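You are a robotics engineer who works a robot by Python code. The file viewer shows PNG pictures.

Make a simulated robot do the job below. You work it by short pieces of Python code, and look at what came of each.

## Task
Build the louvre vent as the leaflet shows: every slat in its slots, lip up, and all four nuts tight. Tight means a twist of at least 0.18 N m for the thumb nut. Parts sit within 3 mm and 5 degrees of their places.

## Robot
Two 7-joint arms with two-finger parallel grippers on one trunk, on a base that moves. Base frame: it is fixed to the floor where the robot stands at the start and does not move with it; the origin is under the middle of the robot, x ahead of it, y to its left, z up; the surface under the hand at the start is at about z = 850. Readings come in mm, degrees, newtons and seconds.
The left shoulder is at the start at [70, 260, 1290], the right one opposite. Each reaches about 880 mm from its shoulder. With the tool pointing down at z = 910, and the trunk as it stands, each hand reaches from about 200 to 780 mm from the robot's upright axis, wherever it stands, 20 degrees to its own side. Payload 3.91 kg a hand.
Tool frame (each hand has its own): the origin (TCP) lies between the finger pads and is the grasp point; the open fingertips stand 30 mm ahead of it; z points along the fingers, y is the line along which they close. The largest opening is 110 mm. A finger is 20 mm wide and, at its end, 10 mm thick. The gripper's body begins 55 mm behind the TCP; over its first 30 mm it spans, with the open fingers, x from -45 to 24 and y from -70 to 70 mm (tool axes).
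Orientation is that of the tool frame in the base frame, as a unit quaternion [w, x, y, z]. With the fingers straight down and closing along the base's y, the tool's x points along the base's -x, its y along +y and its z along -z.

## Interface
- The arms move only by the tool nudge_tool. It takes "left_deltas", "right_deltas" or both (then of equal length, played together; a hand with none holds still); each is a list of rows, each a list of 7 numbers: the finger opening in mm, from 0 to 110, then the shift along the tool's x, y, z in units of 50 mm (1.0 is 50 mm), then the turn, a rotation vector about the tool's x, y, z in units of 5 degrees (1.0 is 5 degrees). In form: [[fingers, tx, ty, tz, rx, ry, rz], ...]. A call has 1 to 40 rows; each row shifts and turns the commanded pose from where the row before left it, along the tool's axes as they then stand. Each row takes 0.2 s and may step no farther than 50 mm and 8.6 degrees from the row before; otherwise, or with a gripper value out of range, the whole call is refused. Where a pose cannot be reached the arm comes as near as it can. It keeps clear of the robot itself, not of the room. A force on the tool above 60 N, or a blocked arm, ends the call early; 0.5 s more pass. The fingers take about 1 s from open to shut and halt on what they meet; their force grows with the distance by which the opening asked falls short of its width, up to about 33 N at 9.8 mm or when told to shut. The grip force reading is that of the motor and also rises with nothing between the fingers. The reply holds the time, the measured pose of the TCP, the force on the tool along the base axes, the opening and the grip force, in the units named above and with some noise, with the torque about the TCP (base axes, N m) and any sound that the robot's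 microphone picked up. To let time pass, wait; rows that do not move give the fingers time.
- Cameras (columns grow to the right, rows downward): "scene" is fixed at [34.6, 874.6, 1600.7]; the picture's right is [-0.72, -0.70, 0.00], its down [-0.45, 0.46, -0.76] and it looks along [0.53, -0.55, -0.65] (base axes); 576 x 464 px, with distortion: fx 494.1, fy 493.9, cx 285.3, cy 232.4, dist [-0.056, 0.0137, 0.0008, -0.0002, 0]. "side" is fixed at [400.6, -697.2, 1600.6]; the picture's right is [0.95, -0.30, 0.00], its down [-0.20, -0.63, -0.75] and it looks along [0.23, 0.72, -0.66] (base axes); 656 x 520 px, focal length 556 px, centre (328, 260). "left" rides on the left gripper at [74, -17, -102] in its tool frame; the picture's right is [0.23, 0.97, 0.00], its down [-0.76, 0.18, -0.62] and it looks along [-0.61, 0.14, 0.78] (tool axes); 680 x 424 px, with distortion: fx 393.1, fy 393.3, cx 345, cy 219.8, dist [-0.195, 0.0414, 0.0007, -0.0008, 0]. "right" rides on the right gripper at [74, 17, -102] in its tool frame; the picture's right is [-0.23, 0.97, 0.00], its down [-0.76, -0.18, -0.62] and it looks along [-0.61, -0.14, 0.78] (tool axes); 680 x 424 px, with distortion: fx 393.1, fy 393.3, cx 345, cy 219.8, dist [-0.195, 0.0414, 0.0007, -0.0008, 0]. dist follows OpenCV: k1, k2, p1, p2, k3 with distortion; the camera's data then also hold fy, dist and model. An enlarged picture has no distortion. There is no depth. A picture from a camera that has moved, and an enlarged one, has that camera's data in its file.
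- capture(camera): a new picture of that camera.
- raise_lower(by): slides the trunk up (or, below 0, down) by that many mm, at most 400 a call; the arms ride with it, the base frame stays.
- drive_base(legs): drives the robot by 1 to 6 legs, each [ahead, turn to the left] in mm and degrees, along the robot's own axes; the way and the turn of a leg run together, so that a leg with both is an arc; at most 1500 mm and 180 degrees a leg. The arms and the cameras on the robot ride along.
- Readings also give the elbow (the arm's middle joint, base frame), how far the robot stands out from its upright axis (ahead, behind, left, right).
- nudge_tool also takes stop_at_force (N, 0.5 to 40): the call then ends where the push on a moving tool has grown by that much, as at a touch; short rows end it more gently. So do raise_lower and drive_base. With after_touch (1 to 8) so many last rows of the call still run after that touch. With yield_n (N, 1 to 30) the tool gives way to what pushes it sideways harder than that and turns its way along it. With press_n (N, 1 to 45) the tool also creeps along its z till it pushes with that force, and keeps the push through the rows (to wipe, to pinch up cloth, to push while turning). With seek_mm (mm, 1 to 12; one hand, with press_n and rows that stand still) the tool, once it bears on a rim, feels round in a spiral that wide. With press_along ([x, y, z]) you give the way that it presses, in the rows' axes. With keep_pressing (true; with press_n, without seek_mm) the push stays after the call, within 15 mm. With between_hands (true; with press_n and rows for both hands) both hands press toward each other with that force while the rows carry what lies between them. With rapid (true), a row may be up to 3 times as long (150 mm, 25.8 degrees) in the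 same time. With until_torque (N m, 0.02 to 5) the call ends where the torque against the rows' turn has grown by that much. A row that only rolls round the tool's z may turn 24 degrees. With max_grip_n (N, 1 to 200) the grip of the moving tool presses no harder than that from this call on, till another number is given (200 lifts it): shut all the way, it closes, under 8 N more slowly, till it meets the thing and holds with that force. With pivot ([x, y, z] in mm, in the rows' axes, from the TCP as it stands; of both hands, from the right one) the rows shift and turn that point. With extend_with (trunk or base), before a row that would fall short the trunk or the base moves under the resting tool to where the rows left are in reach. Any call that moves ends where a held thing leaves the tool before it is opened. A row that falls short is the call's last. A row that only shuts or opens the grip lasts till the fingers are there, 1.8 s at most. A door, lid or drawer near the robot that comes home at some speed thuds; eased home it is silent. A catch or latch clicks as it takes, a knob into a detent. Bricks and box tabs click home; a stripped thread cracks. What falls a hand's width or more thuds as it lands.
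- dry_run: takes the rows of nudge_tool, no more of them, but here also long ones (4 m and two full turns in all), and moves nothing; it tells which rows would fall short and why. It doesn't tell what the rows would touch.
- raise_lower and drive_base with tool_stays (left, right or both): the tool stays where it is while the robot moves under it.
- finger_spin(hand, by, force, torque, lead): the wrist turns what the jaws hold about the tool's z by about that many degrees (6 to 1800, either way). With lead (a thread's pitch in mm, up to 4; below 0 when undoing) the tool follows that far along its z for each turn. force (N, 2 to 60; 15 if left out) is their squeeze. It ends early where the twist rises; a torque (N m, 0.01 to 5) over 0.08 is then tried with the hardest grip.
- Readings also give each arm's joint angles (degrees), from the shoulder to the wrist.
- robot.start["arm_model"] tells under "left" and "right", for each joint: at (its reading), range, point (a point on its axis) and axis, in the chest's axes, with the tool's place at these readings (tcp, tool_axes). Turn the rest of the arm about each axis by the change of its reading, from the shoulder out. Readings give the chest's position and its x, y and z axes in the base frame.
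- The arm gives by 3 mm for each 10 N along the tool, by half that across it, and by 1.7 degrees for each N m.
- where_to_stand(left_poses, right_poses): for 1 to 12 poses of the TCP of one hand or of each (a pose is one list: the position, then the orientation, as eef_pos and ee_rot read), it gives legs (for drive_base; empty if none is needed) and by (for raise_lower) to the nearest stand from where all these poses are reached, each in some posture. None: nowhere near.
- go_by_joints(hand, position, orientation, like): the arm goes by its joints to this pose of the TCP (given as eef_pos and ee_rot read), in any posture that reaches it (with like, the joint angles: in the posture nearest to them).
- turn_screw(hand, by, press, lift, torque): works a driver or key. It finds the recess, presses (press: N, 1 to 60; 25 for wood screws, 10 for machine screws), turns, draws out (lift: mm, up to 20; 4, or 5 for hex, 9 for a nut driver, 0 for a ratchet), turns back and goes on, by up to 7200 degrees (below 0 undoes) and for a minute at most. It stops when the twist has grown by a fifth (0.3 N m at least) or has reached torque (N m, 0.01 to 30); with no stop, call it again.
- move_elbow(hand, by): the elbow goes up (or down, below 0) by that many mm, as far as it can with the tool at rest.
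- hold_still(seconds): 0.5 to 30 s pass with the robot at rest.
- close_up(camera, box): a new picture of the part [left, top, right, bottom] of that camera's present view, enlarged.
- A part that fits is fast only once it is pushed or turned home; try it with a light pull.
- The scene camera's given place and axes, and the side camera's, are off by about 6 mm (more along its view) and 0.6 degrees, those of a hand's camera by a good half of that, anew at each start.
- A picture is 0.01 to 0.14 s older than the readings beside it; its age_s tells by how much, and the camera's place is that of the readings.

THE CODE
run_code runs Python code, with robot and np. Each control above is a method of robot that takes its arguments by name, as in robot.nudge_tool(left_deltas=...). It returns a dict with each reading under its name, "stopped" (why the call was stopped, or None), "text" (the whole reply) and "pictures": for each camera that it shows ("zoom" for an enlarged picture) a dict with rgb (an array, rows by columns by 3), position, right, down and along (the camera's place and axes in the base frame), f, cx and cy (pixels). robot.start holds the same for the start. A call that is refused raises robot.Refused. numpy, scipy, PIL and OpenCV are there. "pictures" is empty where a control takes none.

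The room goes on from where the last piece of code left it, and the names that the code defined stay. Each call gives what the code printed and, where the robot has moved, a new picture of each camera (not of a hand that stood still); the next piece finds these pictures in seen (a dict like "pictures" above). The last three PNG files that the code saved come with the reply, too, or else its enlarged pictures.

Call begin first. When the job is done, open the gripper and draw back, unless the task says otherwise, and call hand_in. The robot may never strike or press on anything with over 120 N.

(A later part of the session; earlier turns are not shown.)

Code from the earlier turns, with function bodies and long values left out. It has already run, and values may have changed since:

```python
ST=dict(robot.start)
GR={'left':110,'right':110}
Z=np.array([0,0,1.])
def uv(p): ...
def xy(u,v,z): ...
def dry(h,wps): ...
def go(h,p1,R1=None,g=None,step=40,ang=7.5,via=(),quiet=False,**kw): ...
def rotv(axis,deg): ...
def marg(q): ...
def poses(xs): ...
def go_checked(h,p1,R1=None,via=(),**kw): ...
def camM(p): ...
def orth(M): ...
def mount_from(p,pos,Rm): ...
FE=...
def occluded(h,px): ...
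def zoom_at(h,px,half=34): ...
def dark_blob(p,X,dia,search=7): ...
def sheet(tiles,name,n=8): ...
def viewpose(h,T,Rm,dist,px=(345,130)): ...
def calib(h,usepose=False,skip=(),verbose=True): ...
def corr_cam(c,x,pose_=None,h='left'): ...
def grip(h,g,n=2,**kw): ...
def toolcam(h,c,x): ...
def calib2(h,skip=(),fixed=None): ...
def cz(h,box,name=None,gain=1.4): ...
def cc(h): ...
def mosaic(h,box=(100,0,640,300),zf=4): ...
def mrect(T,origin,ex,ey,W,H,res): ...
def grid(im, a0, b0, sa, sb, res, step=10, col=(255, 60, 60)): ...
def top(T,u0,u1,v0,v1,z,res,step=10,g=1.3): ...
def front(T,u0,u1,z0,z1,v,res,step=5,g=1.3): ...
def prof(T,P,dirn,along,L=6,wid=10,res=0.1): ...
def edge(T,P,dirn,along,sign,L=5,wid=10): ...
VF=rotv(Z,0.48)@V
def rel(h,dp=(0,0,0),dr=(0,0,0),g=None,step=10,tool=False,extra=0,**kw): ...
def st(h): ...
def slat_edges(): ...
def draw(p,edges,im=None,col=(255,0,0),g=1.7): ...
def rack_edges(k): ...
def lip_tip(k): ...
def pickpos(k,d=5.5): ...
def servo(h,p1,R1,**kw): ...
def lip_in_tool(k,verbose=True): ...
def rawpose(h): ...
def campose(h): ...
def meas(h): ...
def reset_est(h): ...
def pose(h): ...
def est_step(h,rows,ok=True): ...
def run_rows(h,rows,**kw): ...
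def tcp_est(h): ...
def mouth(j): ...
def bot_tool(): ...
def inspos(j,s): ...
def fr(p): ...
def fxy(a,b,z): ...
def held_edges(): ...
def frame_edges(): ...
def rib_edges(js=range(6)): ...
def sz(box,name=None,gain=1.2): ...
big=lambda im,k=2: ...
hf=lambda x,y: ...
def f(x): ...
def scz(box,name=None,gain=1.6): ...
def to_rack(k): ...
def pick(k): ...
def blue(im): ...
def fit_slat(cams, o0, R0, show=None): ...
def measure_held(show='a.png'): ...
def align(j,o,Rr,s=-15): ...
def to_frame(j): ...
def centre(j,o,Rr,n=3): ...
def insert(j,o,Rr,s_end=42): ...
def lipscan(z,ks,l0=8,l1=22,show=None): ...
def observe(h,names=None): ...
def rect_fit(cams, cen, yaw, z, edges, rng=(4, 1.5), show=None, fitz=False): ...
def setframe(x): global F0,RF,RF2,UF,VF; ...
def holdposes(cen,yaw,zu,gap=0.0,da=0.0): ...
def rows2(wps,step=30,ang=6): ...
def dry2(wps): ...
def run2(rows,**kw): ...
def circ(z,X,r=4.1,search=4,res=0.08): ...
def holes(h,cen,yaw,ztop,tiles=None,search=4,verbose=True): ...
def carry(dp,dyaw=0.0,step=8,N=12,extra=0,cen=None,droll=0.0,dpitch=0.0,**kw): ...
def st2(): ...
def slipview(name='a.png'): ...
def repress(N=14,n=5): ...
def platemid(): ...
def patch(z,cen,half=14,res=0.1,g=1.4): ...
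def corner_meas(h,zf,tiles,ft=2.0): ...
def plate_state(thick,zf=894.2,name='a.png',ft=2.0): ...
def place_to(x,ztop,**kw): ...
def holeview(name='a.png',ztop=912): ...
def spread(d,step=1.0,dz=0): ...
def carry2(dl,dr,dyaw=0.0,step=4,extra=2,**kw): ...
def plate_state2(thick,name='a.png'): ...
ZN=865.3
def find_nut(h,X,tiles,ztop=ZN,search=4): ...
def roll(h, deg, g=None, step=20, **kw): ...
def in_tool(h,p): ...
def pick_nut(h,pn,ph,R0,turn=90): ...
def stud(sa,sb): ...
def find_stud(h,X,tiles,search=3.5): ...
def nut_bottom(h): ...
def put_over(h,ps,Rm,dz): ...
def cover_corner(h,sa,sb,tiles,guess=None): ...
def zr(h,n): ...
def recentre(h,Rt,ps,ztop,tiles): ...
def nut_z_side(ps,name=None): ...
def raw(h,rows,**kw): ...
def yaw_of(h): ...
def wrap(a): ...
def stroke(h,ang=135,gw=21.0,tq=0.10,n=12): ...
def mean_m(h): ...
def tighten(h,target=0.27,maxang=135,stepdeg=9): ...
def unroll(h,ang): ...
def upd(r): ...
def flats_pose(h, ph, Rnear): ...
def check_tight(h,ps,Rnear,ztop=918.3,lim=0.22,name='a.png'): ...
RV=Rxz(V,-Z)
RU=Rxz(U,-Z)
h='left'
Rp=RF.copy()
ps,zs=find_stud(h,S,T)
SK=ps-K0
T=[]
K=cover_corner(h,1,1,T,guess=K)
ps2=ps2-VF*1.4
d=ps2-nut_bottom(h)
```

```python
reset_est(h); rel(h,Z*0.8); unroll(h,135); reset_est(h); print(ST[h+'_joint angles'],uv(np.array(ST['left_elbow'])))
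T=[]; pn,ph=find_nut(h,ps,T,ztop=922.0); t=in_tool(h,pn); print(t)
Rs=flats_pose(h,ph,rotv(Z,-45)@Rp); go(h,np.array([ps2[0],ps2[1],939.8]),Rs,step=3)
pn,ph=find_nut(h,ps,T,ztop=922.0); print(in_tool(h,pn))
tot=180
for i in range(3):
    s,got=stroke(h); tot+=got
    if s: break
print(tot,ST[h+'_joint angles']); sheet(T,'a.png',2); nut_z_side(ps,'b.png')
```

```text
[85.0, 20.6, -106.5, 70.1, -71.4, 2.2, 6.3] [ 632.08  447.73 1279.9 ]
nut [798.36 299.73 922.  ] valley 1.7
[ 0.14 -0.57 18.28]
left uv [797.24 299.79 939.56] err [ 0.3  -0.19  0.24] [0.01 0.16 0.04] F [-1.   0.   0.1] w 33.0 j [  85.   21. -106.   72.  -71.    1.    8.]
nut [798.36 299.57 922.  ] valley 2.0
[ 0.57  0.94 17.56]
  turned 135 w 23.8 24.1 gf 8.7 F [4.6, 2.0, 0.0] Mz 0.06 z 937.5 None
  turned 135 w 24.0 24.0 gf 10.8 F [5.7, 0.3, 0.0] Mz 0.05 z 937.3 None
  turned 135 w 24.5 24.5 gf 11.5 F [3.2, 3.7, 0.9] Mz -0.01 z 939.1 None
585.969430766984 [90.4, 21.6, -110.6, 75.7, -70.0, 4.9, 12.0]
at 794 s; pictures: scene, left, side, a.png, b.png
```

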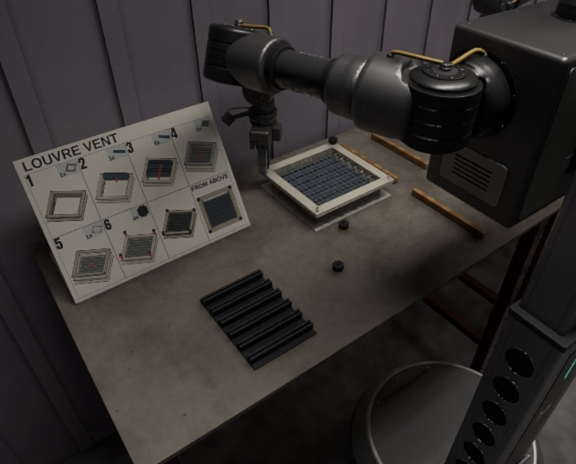

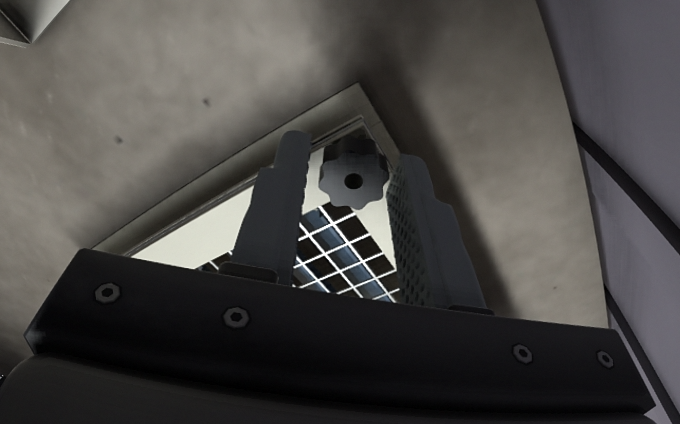

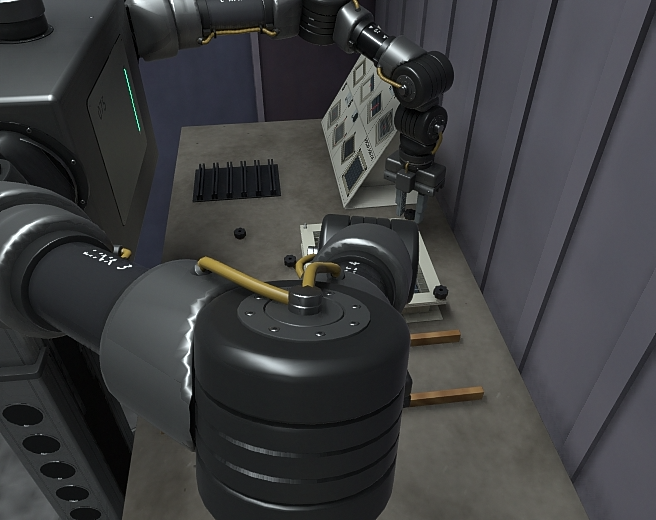

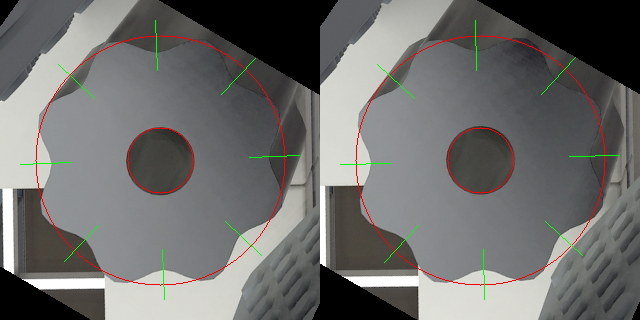

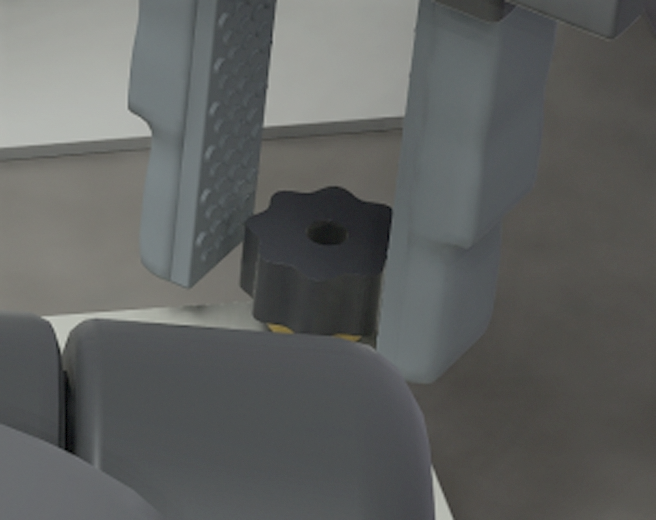

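```python
print(ST['chest position'],ST['trunk travel left (down, up)'],uv(np.array(ST['right_eef_pos'])),uv(np.array(ST['left_eef_pos'])),uv(np.array(ST['left_elbow'])))
reset_est('right'); reset_est(h)
T=[]; pn,ph=find_nut(h,ps,T,ztop=920.9); print(in_tool(h,pn)); p,Rm=pose(h); print('tilt',np.degrees(uv(Rm[:,2])[:2]), 'yaw',yaw_of(h)+11)
sheet(T,'a.png',1)
```

```text
[212.1, 41.2, 1289.8] [-801.0, 139.0] [ 600.96 -240.14 1010.6 ] [797.8 298.  938. ] [ 634.66  452.82 1280.2 ]
nut [798.2  298.93 920.9 ] valley 4.5
[ 0.78  0.49 17.72]
tilt [0.44 0.01] yaw 46.63892354892001
at 794 s; pictures: scene, side, a.png
```

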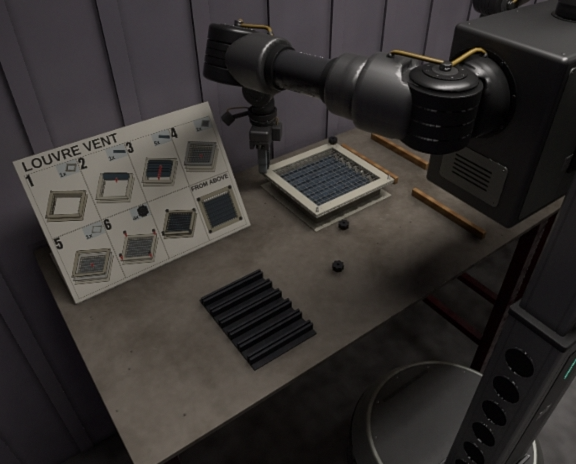

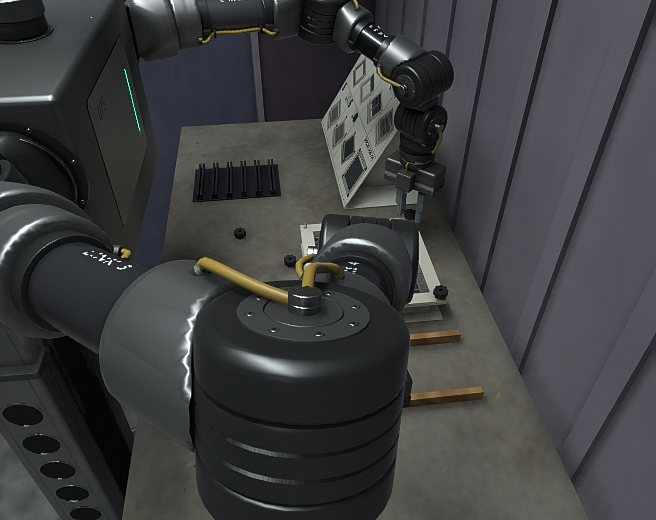

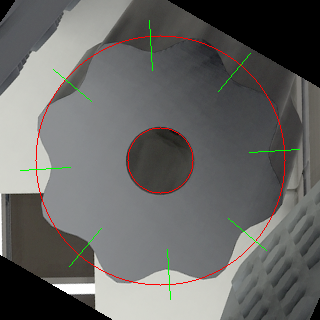

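```python
Rs=flats_pose(h,ph,rotv(Z,-45)@Rp); go(h,np.array([pn[0],pn[1],938.8]),Rs,step=3)
for i in range(4):
    s,got=stroke(h); tot+=got
    if s: break
print(tot,ST[h+'_joint angles'],ST['chest position'])
if not s:
    reset_est(h); T=[]; pn,ph=find_nut(h,ps,T,ztop=922.4-tot/360); print(in_tool(h,pn)); sheet(T,'a.png',1)
nut_z_side(ps,'b.png')
```

```text
left uv [798.08 299.14 938.78] err [ 0.08 -0.23  0.02] [-0.05 -0.07  0.13] F [-0.5 -0.1  0.1] w 32.7 j [  90.   21. -110.   74.  -71.    6.   14.]
  turned 135 w 24.3 24.3 gf 9.8 F [-1.8, 0.1, 0.1] Mz 0.0 z 938.1 None
  turned 135 w 24.2 24.1 gf 10.6 F [-1.0, -0.1, 0.0] Mz 0.02 z 938.0 None
  turned 135 w 23.9 23.5 gf 9.3 F [-2.3, -1.2, 0.5] Mz 0.01 z 938.5 None
  turned 136 w 24.4 24.4 gf 12.3 F [-1.6, 3.6, 0.6] Mz 0.0 z 938.9 None
1127.5488113503952 [88.6, 21.4, -107.9, 73.8, -72.0, 3.9, 12.6] [212.4, 41.3, 1293.3]
nut [797.32 300.05 919.27] valley 4.6
[-0.36 -0.33 20.09]
at 820 s; pictures: scene, side, a.png, b.png
```

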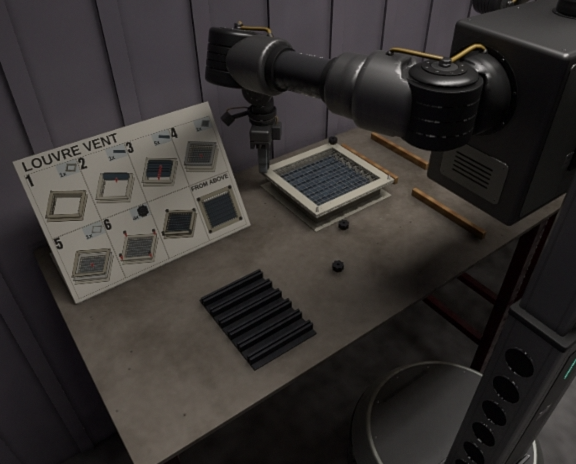

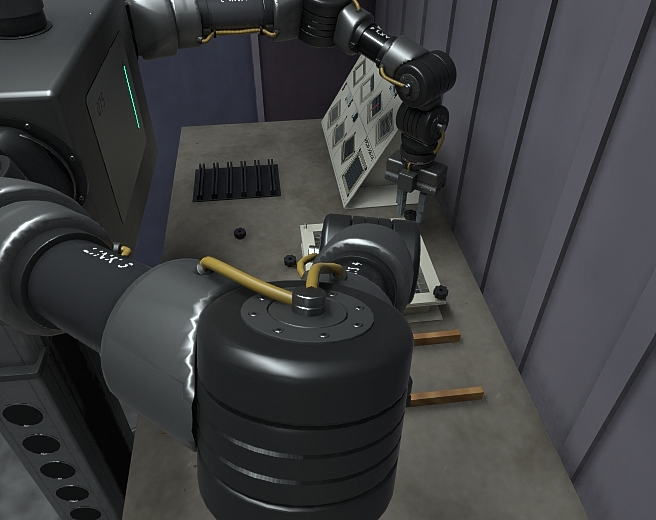

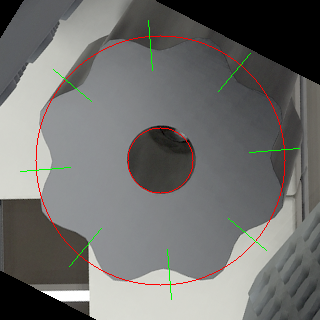

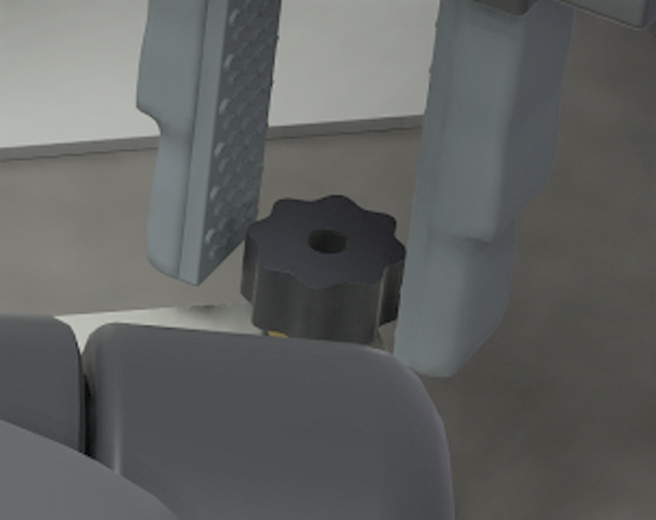

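```python
rel(h,-Z*1.0)
for i in range(4):
    s,got=stroke(h); tot+=got
    if s: break
print(tot,ST[h+'_joint angles'],ST['chest position']); print('M',mean_m(h))
nut_z_side(ps,'b.png')
```

```text
turned 135 w 24.8 24.8 gf 10.5 F [-0.2, 0.3, 0.4] Mz -0.03 z 939.5 None
  turned 135 w 23.9 23.9 gf 11.3 F [1.1, 1.3, 0.9] Mz -0.05 z 938.3 None
  NEW KEY stopped in row 6 (left hand) the torque grew by the amount asked; the commanded pose is now the measured one
  turned 49 w 23.7 23.7 gf 8.2 F [-0.9, -0.1, -0.2] Mz 0.07 z 938.1 stopped in row 6 (left hand): the torque grew by the amount asked; the commanded pose is now the measured one
1446.5736785692677 [92.9, 19.9, -117.6, 75.6, -64.9, 9.1, -32.7] [212.6, 41.0, 1293.7]
M -0.02
at 837 s; pictures: scene, left, side, b.png
```

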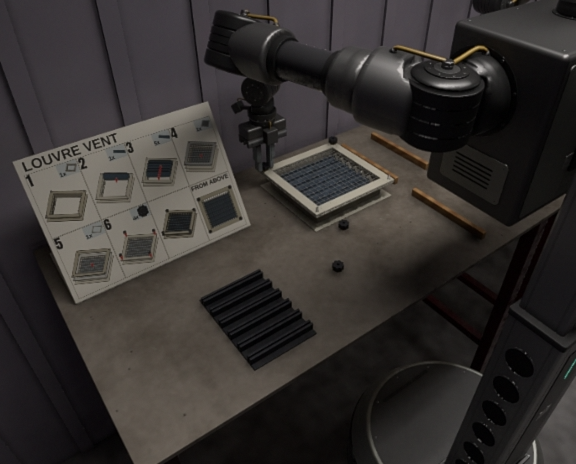

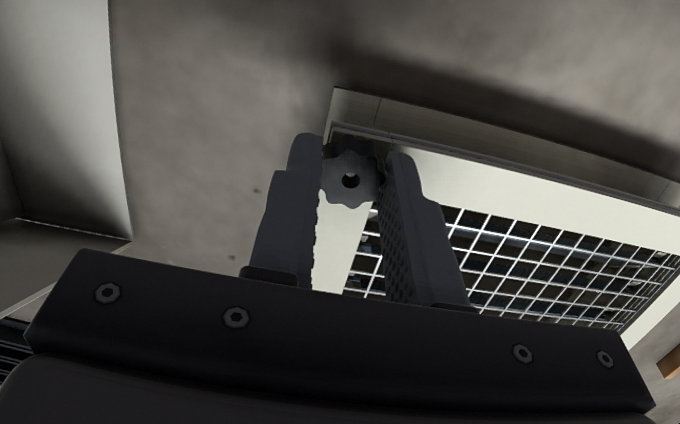

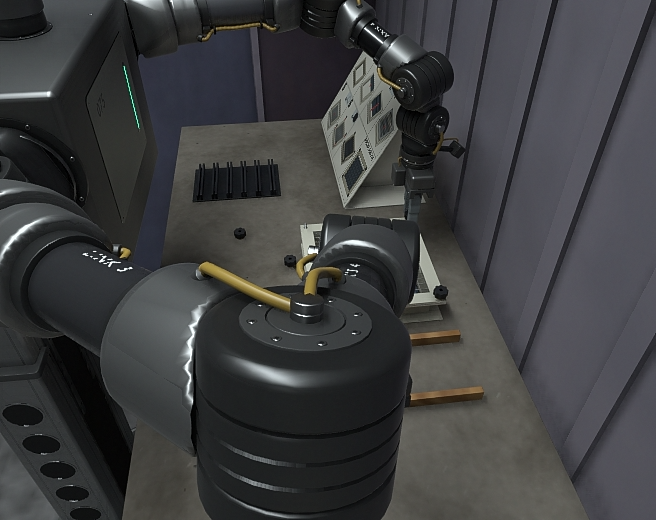

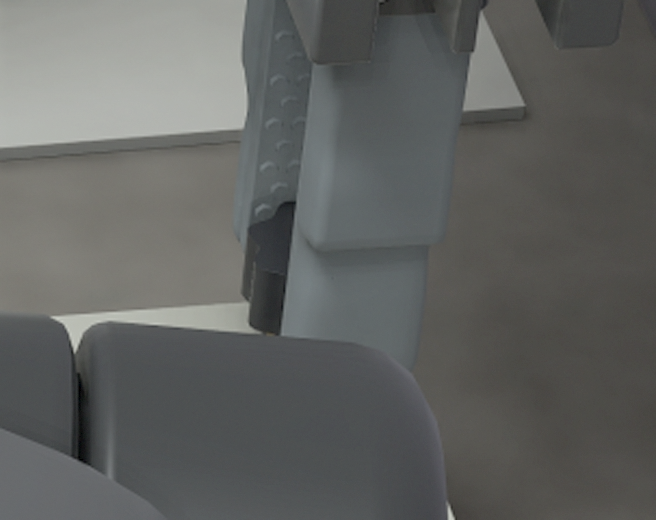

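```python
def retake(h,ps,Rnear,ztop=918.3,z=938.0,name='a.png'):
    T=[]; grip(h,33,n=2); reset_est(h); p,Rm=pose(h)
    r=go_checked(h,np.array([p[0],p[1],z]),Rnear,step=10,ang=8,quiet=True); assert r is not None
    pn,ph=find_nut(h,ps,T,ztop=ztop); Rs=flats_pose(h,ph,Rnear)
    go(h,np.array([pn[0],pn[1],z]),Rs,step=3)
    pn,ph=find_nut(h,ps,T,ztop=ztop); print('in tool',in_tool(h,pn)); sheet(T,name,2); return pn,ph
pn,ph=retake(h,ps,rotv(Z,-45)@Rp)
done,cmd=tighten(h,target=0.235); print(done,cmd); st(h)
```

```text
nut [797.24 298.69 918.3 ] valley -2.4
left uv [797.33 298.71 937.92] err [-0.09  0.    0.08] [-0.1   0.08 -0.05] F [ 0.2 -0.3 -0.1] w 32.8 j [  89.   21. -109.   74.  -72.    4.    6.]
nut [798.12 299.49 918.3 ] valley -2.8
in tool [ 1.07 -0.03 19.62]
zero 0.01 [(9, 0.04, 23.0), (18, 0.04, 23.0), (27, 0.09, 23.0), (36, 0.13, 23.0), (45, 0.1, 23.0), (54, 0.12, 23.0), (63, 0.16, 22.9), (72, 0.17, 22.9), (81, 0.22, 22.9), (90, 0.21, 23.0), (99, 0.2, 23.0), (108, 0.25, 23.0), (117, 0.24, 23.0)]
True 117
left uv [797.33 298.71 937.92] Fuv [1.41 3.23 0.3 ] M [ 0.03 -0.01  0.17] w 23.0 gf 31.4 stop None
at 875 s; pictures: scene, left, side, a.png
```

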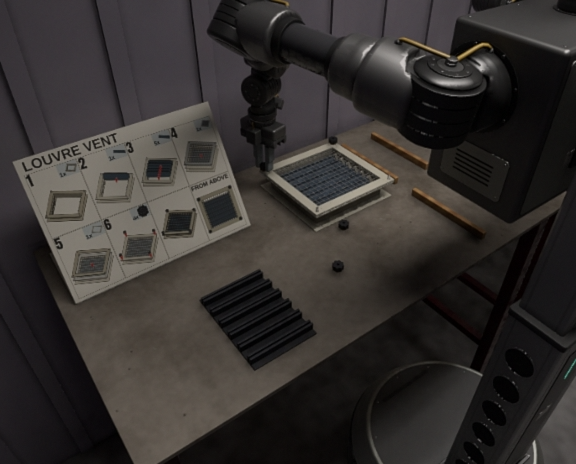

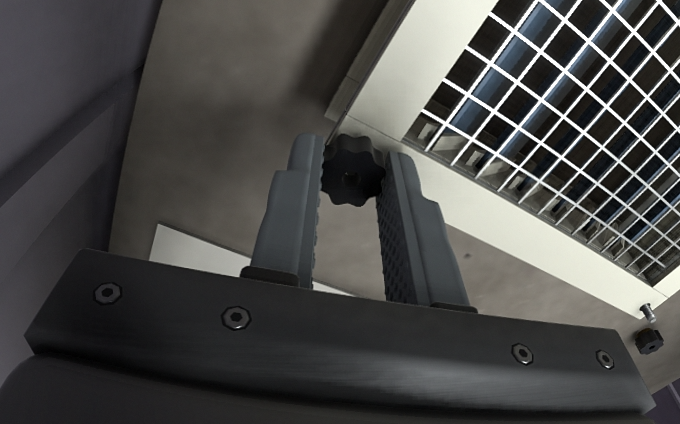

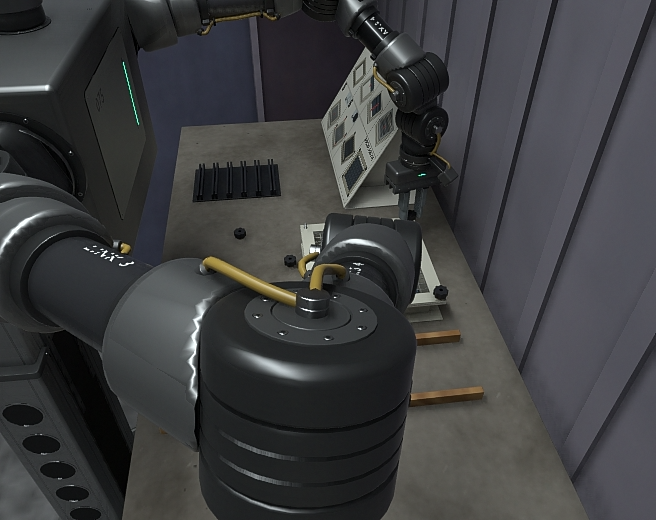

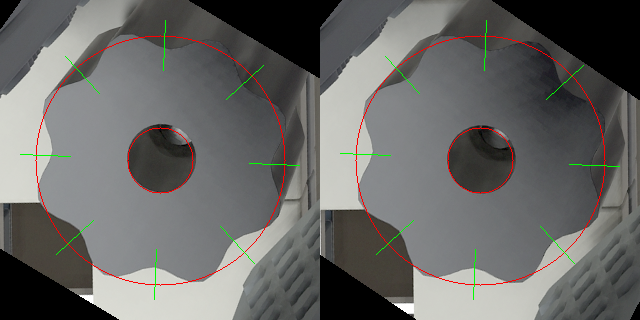

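```python
def mean_n(h,n=12):
    v=[]
    for i in range(n): upd(robot.hold_still(seconds=0.5)); v.append(ST[h+'_moment'][2])
    return round(float(np.mean(v)),3),round(float(np.std(v)/np.sqrt(n)),3)
print('held',mean_n(h))
raw(h,[[0,0,0,0,0,0,0.4]]*3); print('after 6 more deg',mean_n(h),ST[h+'_gripper_width'])
grip(h,34,n=2); reset_est(h); print('zero',mean_n(h))
```

```text
held (0.109, 0.008)
after 6 more deg (0.151, 0.022) 23.5
zero (0.004, 0.006)
at 895 s; pictures: scene, left, side
```

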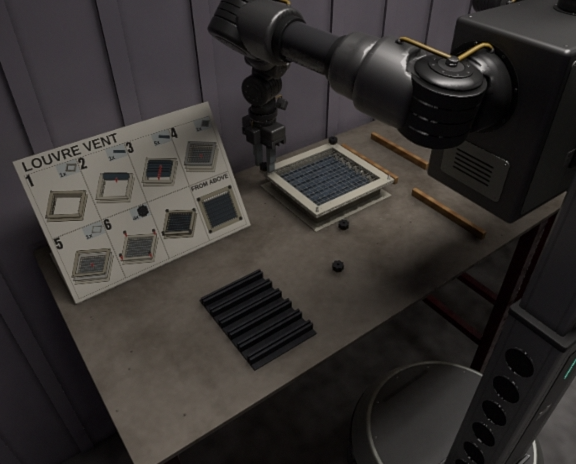

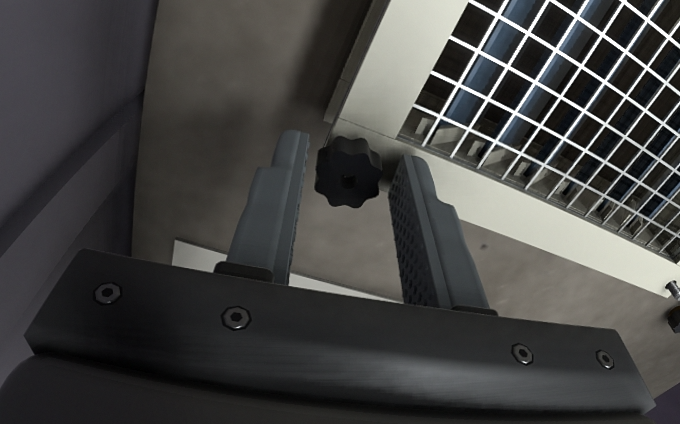

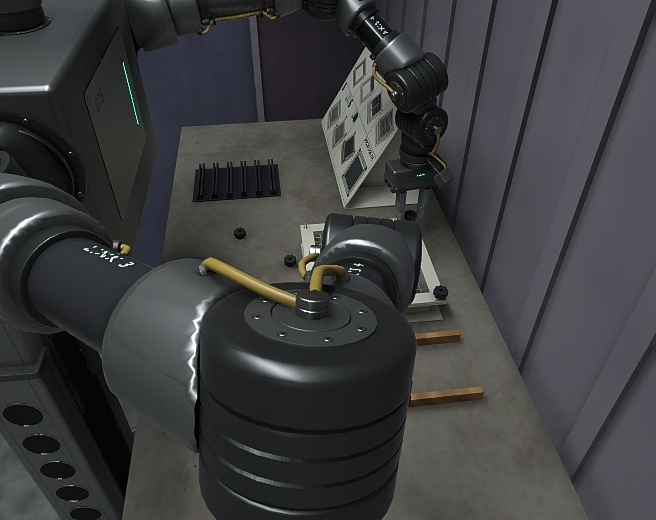

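```python
pn,ph=retake(h,ps,rotv(Z,-45)@Rp)
print('expected valley',(-2.8-123+22.5)%45-22.5,'seen',ph)
def probe(h,n=8,d=1.5):
    raw(h,[[22,0,0,0,0,0,0]]); raw(h,[[0,0,0,0,0,0,0]]*2); GR[h]=0; y0=yaw_of(h); log=[]
    for i in range(n):
        raw(h,[[0,0,0,0,0,0,d/5]]); m=[ST[h+'_moment'][2]]
        for k in range(2): upd(robot.hold_still(seconds=0.5)); m.append(ST[h+'_moment'][2])
        log.append((round(-wrap(yaw_of(h)-y0),1),round(float(np.mean(m)),2),ST[h+'_gripper_width']))
    raw(h,[[34,0,0,0,0,0,0]]); GR[h]=34; raw(h,[[34,0,0,0,0,0,-n*d/5]]); reset_est(h); print(log)
probe(h,6,1.5)
T=[]; pn2,ph2=find_nut(h,ps,T,ztop=918.3); print('nut turned',((ph-ph2)+22.5)%45-22.5); sheet(T,'b.png',1)
```

```text
nut [797.96 298.69 918.3 ] valley 16.6
left uv [798.05 299.04 937.71] err [-0.15 -0.32  0.29] [-0.05 -0.06 -0.08] F [ 0.7  0.3 -0.4] w 33.6 j [  87.   21. -110.   72.  -70.    4.   25.]
nut [798.28 299.41 918.3 ] valley 15.8
in tool [ 0.44  0.05 19.41]
expected valley 9.200000000000003 seen 15.842793992581264
[(np.float64(1.1), 0.35, 23.3), (np.float64(2.7), 0.34, 23.8), (np.float64(4.3), 0.31, 23.8), (np.float64(6.1), 0.31, 23.9), (np.float64(7.1), 0.38, 23.8), (np.float64(8.8), 0.31, 23.8)]
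nut [798.2  299.81 918.3 ] valley 13.0
nut turned 2.8405533812262007
at 915 s; pictures: scene, left, side, a.png, b.png
```

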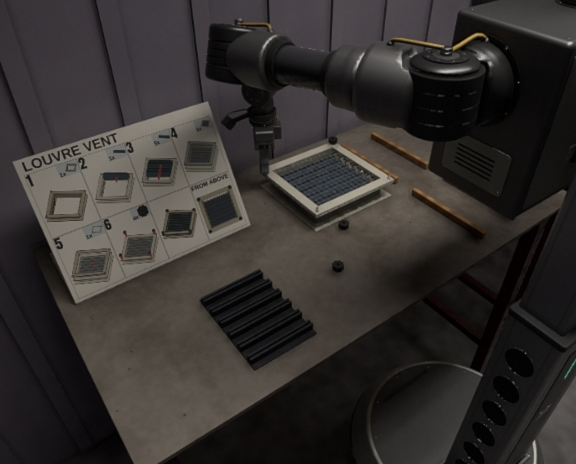

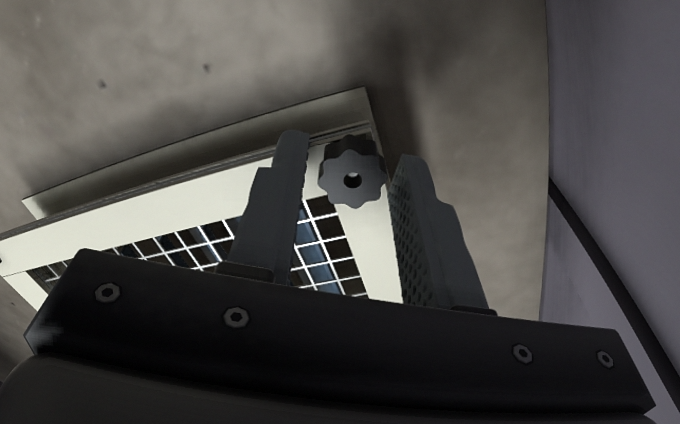

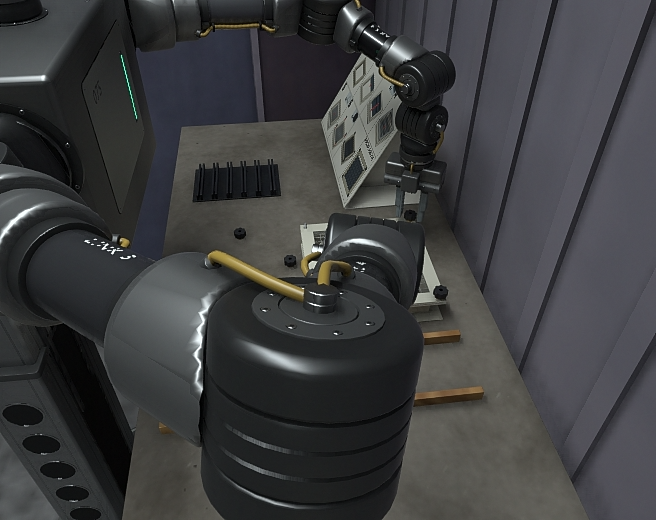

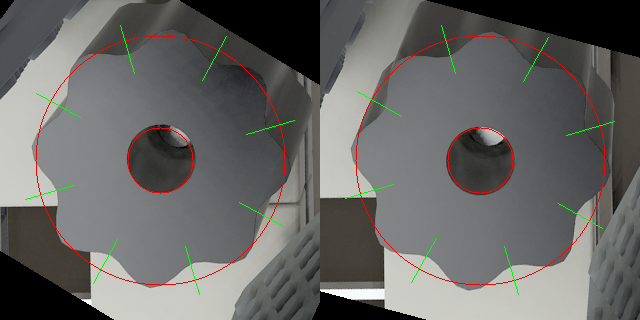

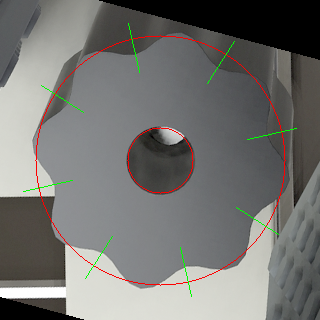

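```python
PS={'fl':pn2.copy(),'fr':xy(801.5,70.5,912.6)}
rel(h,Z*30,step=8,stop_at_force=4); st(h)
r=go_checked(h,xy(680,290,1000),RV,via=[(xy(790,295,1000),None)])
upd(robot.raise_lower(by=100)); reset_est('left'); reset_est('right'); print(ST['chest position']); st('left'); st('right')
n=np.array(FE['n2'])
dry(h,[(np.array([n[0],n[1],1000]),RV),(np.array([n[0],n[1],925]),RV),(np.array([n[0],n[1],902]),rotv(Z,-22)@RU),(np.array([n[0],n[1],884]),None),(np.array([n[0],n[1],884]),rotv(Z,22)@RV)])
```

```text
left uv [798.24 299.99 968.25] Fuv [-0.31  0.04 -1.1 ] M [0.   0.   0.01] w 33.7 gf 0.1 stop None
left uv [ 678.96  289.42 1000.52] err [ 1.13  0.37 -0.52] [-0.01 -0.   -0.02] F [ 0.1 -0.4  0.1] w 33.7 j [  97.   29. -112.  111.  -71.   -1.   81.]
[213.2, 41.9, 1416.1]
left uv [ 679.03  290.21 1100.12] Fuv [-0.22 -0.45  0.5 ] M [ 0.   -0.02  0.05] w 33.7 gf 0.0 stop None
right uv [ 601.   -240.71 1108.92] Fuv [ 0.25 -0.26  0.2 ] M [-0.01 -0.01 -0.01] w 34.2 gf 0.1 stop None
DRY left hand would fall short: row 6 (row 6: joint 3, 4 at its end (1 is at the shoulder); short by 9.0 mm and 0.0 degrees; another posture of the arm reaches the last pose; with extend_with the robot looks for a place from which the rows are in reach)
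at 920 s; pictures: scene, right, left, side
```

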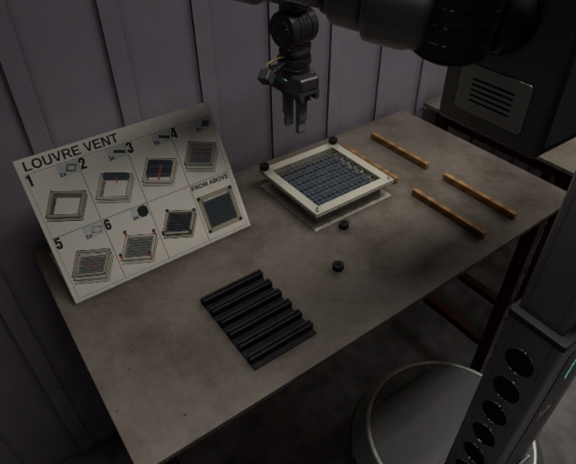

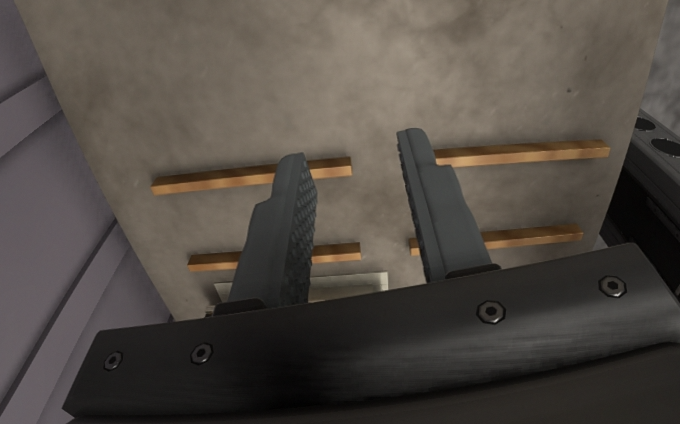

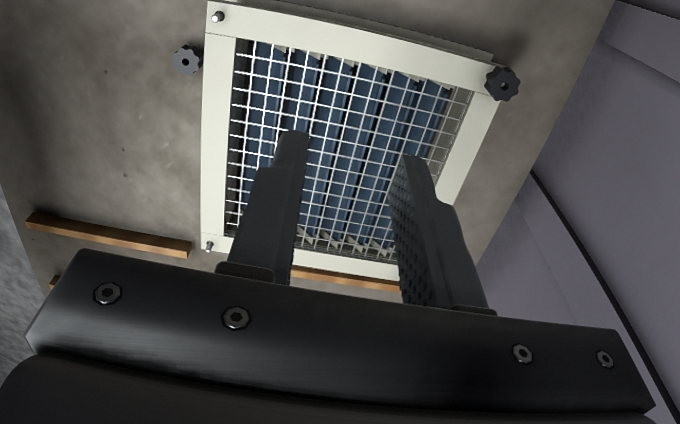

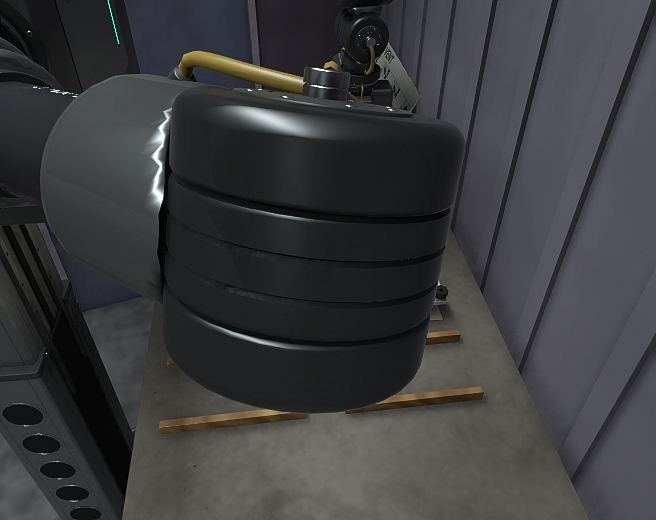

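```python
print(uv(np.array(ST['right_elbow'])))
r=go_checked('right',xy(640,-130,980)); print(uv(np.array(ST['right_elbow'])))
dry(h,[(xy(560,335,970),RV),(np.array([n[0],n[1],925]),RV),(np.array([n[0],n[1],902]),rotv(Z,-22)@RU),(np.array([n[0],n[1],884]),None),(np.array([n[0],n[1],884]),rotv(Z,22)@RV)])
r=go_checked(h,np.array([n[0],n[1],925]),RV,via=[(xy(560,335,970),RV)],g=36)
if r is not None:
    T=[]; pn,ph=find_nut(h,n,T); sheet(T,'a.png',1)
```

```text
[ 538.33 -442.   1472.8 ]
right uv [ 638.76 -129.41  981.06] err [ 1.11 -0.81 -1.06] [0.02 0.03 0.02] F [-0.9 -0.3  0. ] w 34.2 j [  86.   26. -122.  108.  -58.  -14.   70.]
[ 618.05 -323.31 1372.5 ]
DRY every row is in reach
left uv [439.94 344.53 925.66] err [ 1.75 -0.02 -0.66] [-0.13  0.13 -0.01] F [-0.4  0.4 -0.4] w 35.9 j [  66.   37. -126.  132.  -61.  -47.   89.]
nut [443.51 343.73 865.3 ] valley 15.3
at 924 s; pictures: scene, right, left, side, a.png
```

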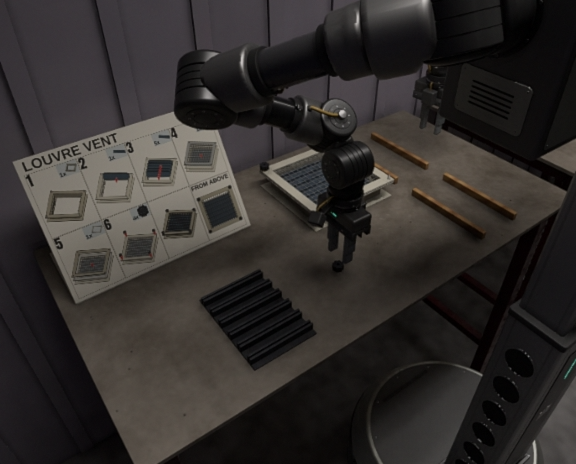

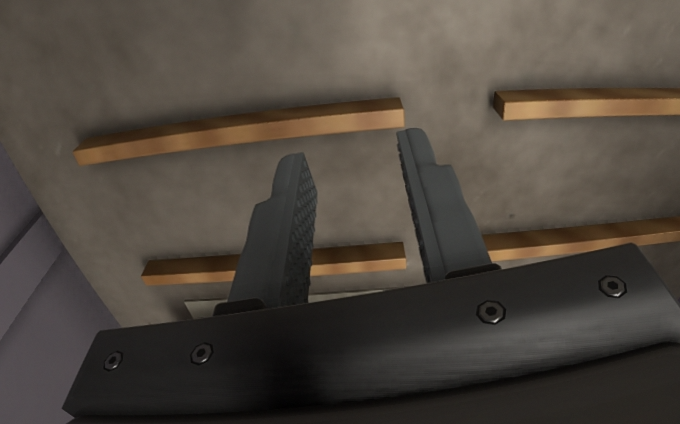

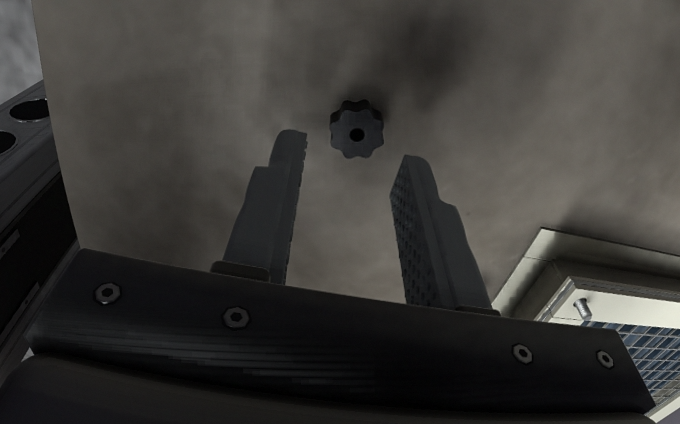

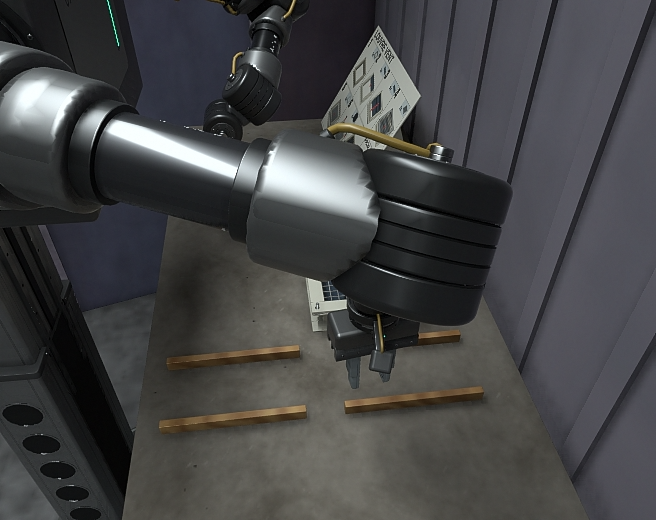

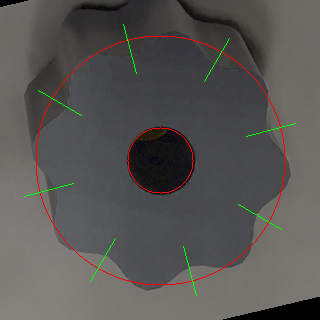

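```python
t=pick_nut('left',pn,ph,RV,turn=-90); print(pose(h)[0][2])
```

```text
left uv [444.02 343.96 902.24] err [-0.54 -0.13  0.26] [-0.05 -0.02 -0.06] F [-0.1  0.7 -0.1] w 35.9 j [  62.   39. -123.  127.  -58.  -47.    6.]
left uv [443.69 343.82 884.51] err [-0.2  -0.05 -0.01] [-0.05 -0.04 -0.09] F [-0.3  0.2  0.7] w 35.9 j [  59.   39. -122.  123.  -55.  -47.    1.]
nut [441.67 343.41 865.3 ] valley 16.4
in tool [-2.05 -0.12 19.21]
left uv [441.7  343.28 884.76] Fuv [-0.55 -0.31  0.7 ] M [ 0.01 -0.03  0.02] w 24.2 gf 14.0 stop None
nut [443.03 342.05 865.3 ] valley 16.7
in tool [-1.6   0.84 19.54]
left uv [441.8  343.4  884.84] Fuv [ 0.   0.  -0.6] M [ 0.   -0.01  0.03] w 23.4 gf 32.9 stop None
nut [442.47 341.81 865.3 ] valley 17.0
held in tool [-1.68  0.23 19.54]
884.8383048329848
at 936 s; pictures: scene, left, side, a.png
```

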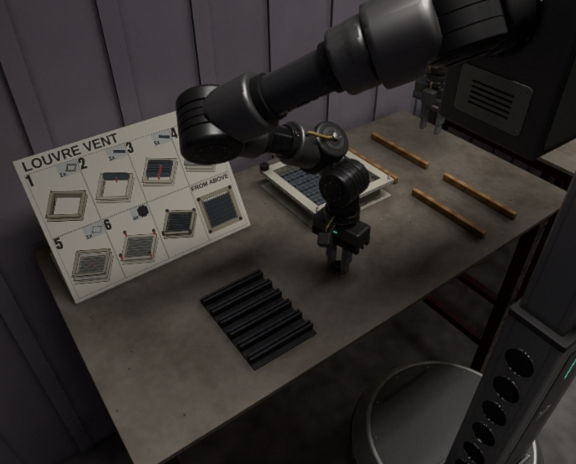

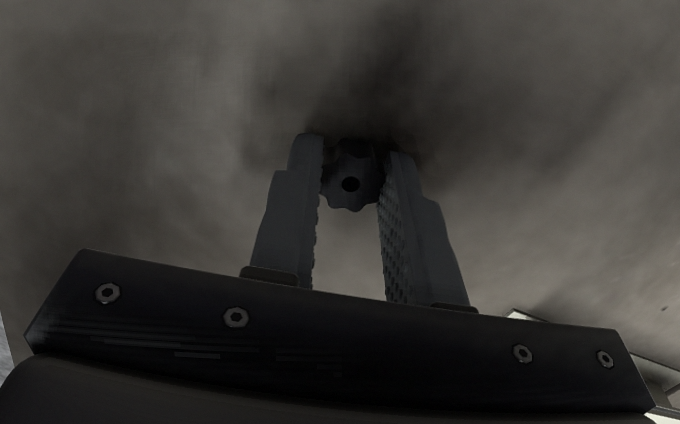

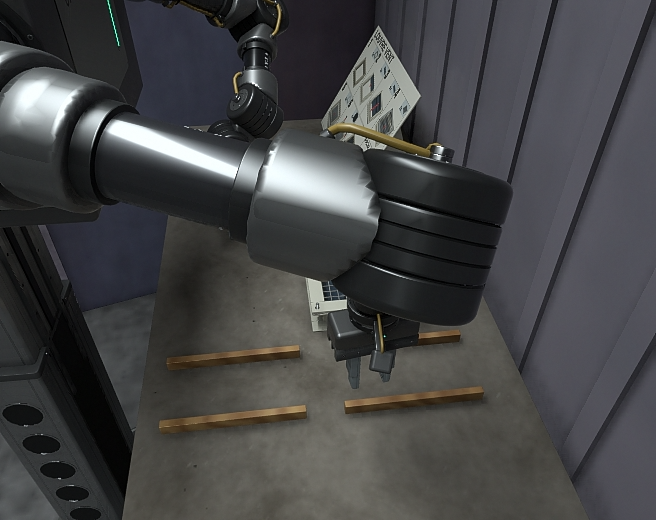

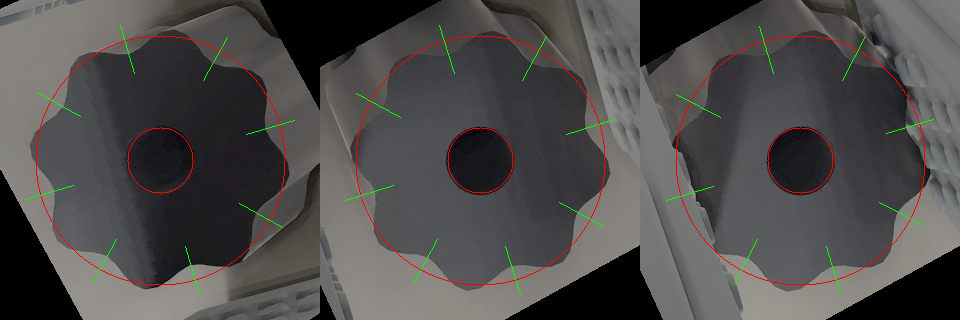

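```python
grip(h,34,n=2); T=[]
def look(h,X,T,ztop=ZN):
    p,ph=find_nut(h,X,T,ztop=ztop); q,Rm=pose(h); c=cc(h)
    return dict(t=in_tool(h,p),R=Rm,q=q,p=p,ph=ph)
A=look(h,pn,T); roll(h,90); B=look(h,pn,T); roll(h,90); C=look(h,pn,T)
for k in (A,B,C): print(k['t'],uv(k['q']))
print(uv(np.array(ST[h+'_eef_pos'])))
sheet(T,'a.png',3)
```

```text
nut [441.91 342.45 865.3 ] valley 15.7
nut [441.75 342.69 865.3 ] valley 15.1
nut [442.23 344.05 865.3 ] valley 15.4
[-0.91 -0.14 19.54] [441.8  343.4  884.84]
[-0.31  0.72 19.54] [441.86 343.5  884.84]
[-0.41 -0.55 19.73] [441.82 343.47 885.03]
[442.51 342.83 885.2 ]
at 941 s; pictures: scene, left, side, a.png
```

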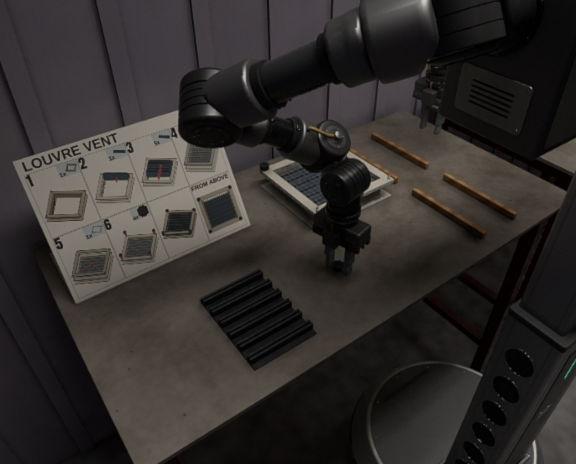

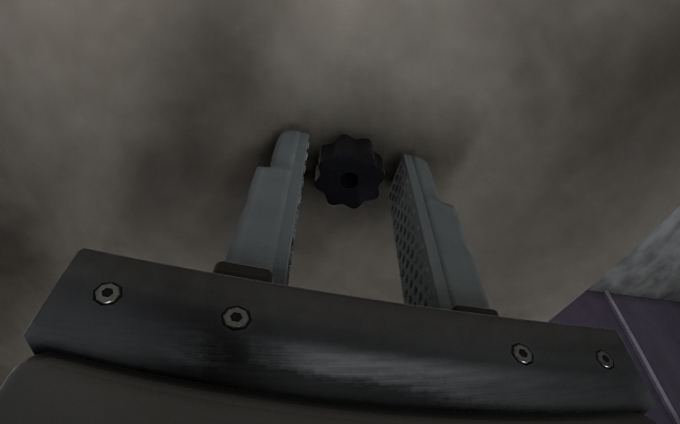

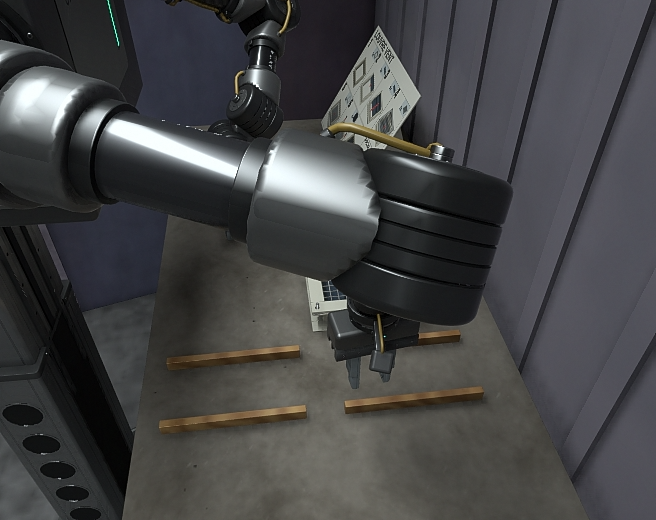

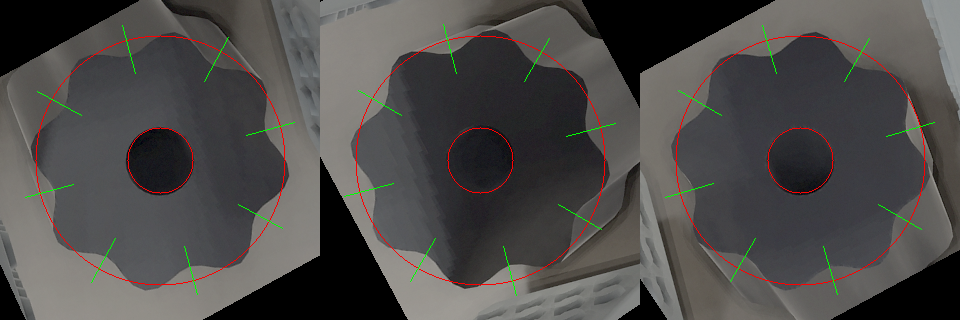

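```python
T=[]
roll(h,-90); grip(h,27,n=2); grip(h,20,n=3); grip(h,33,n=2); B=look(h,pn,T)
roll(h,-90); A=look(h,pn,T); grip(h,27,n=2); grip(h,0,n=3); st(h); Hh=look(h,pn,T)
for k in (B,A,Hh): print(k['t'],uv(k['q']))
sheet(T,'a.png',3)
```

```text
nut [442.07 343.33 865.3 ] valley 15.8
nut [443.19 342.93 865.3 ] valley 16.3
left uv [441.98 343.42 884.89] Fuv [ 0.27 -0.35 -0.1 ] M [0. 0. 0.] w 23.4 gf 33.4 stop None
nut [442.23 343.01 865.3 ] valley 16.0
[ 0.19  0.2  19.7 ] [441.85 343.44 885.  ]
[-0.76  1.03 19.59] [441.98 343.42 884.89]
[-0.43  0.13 19.59] [441.98 343.42 884.89]
at 950 s; pictures: scene, left, side, a.png
```

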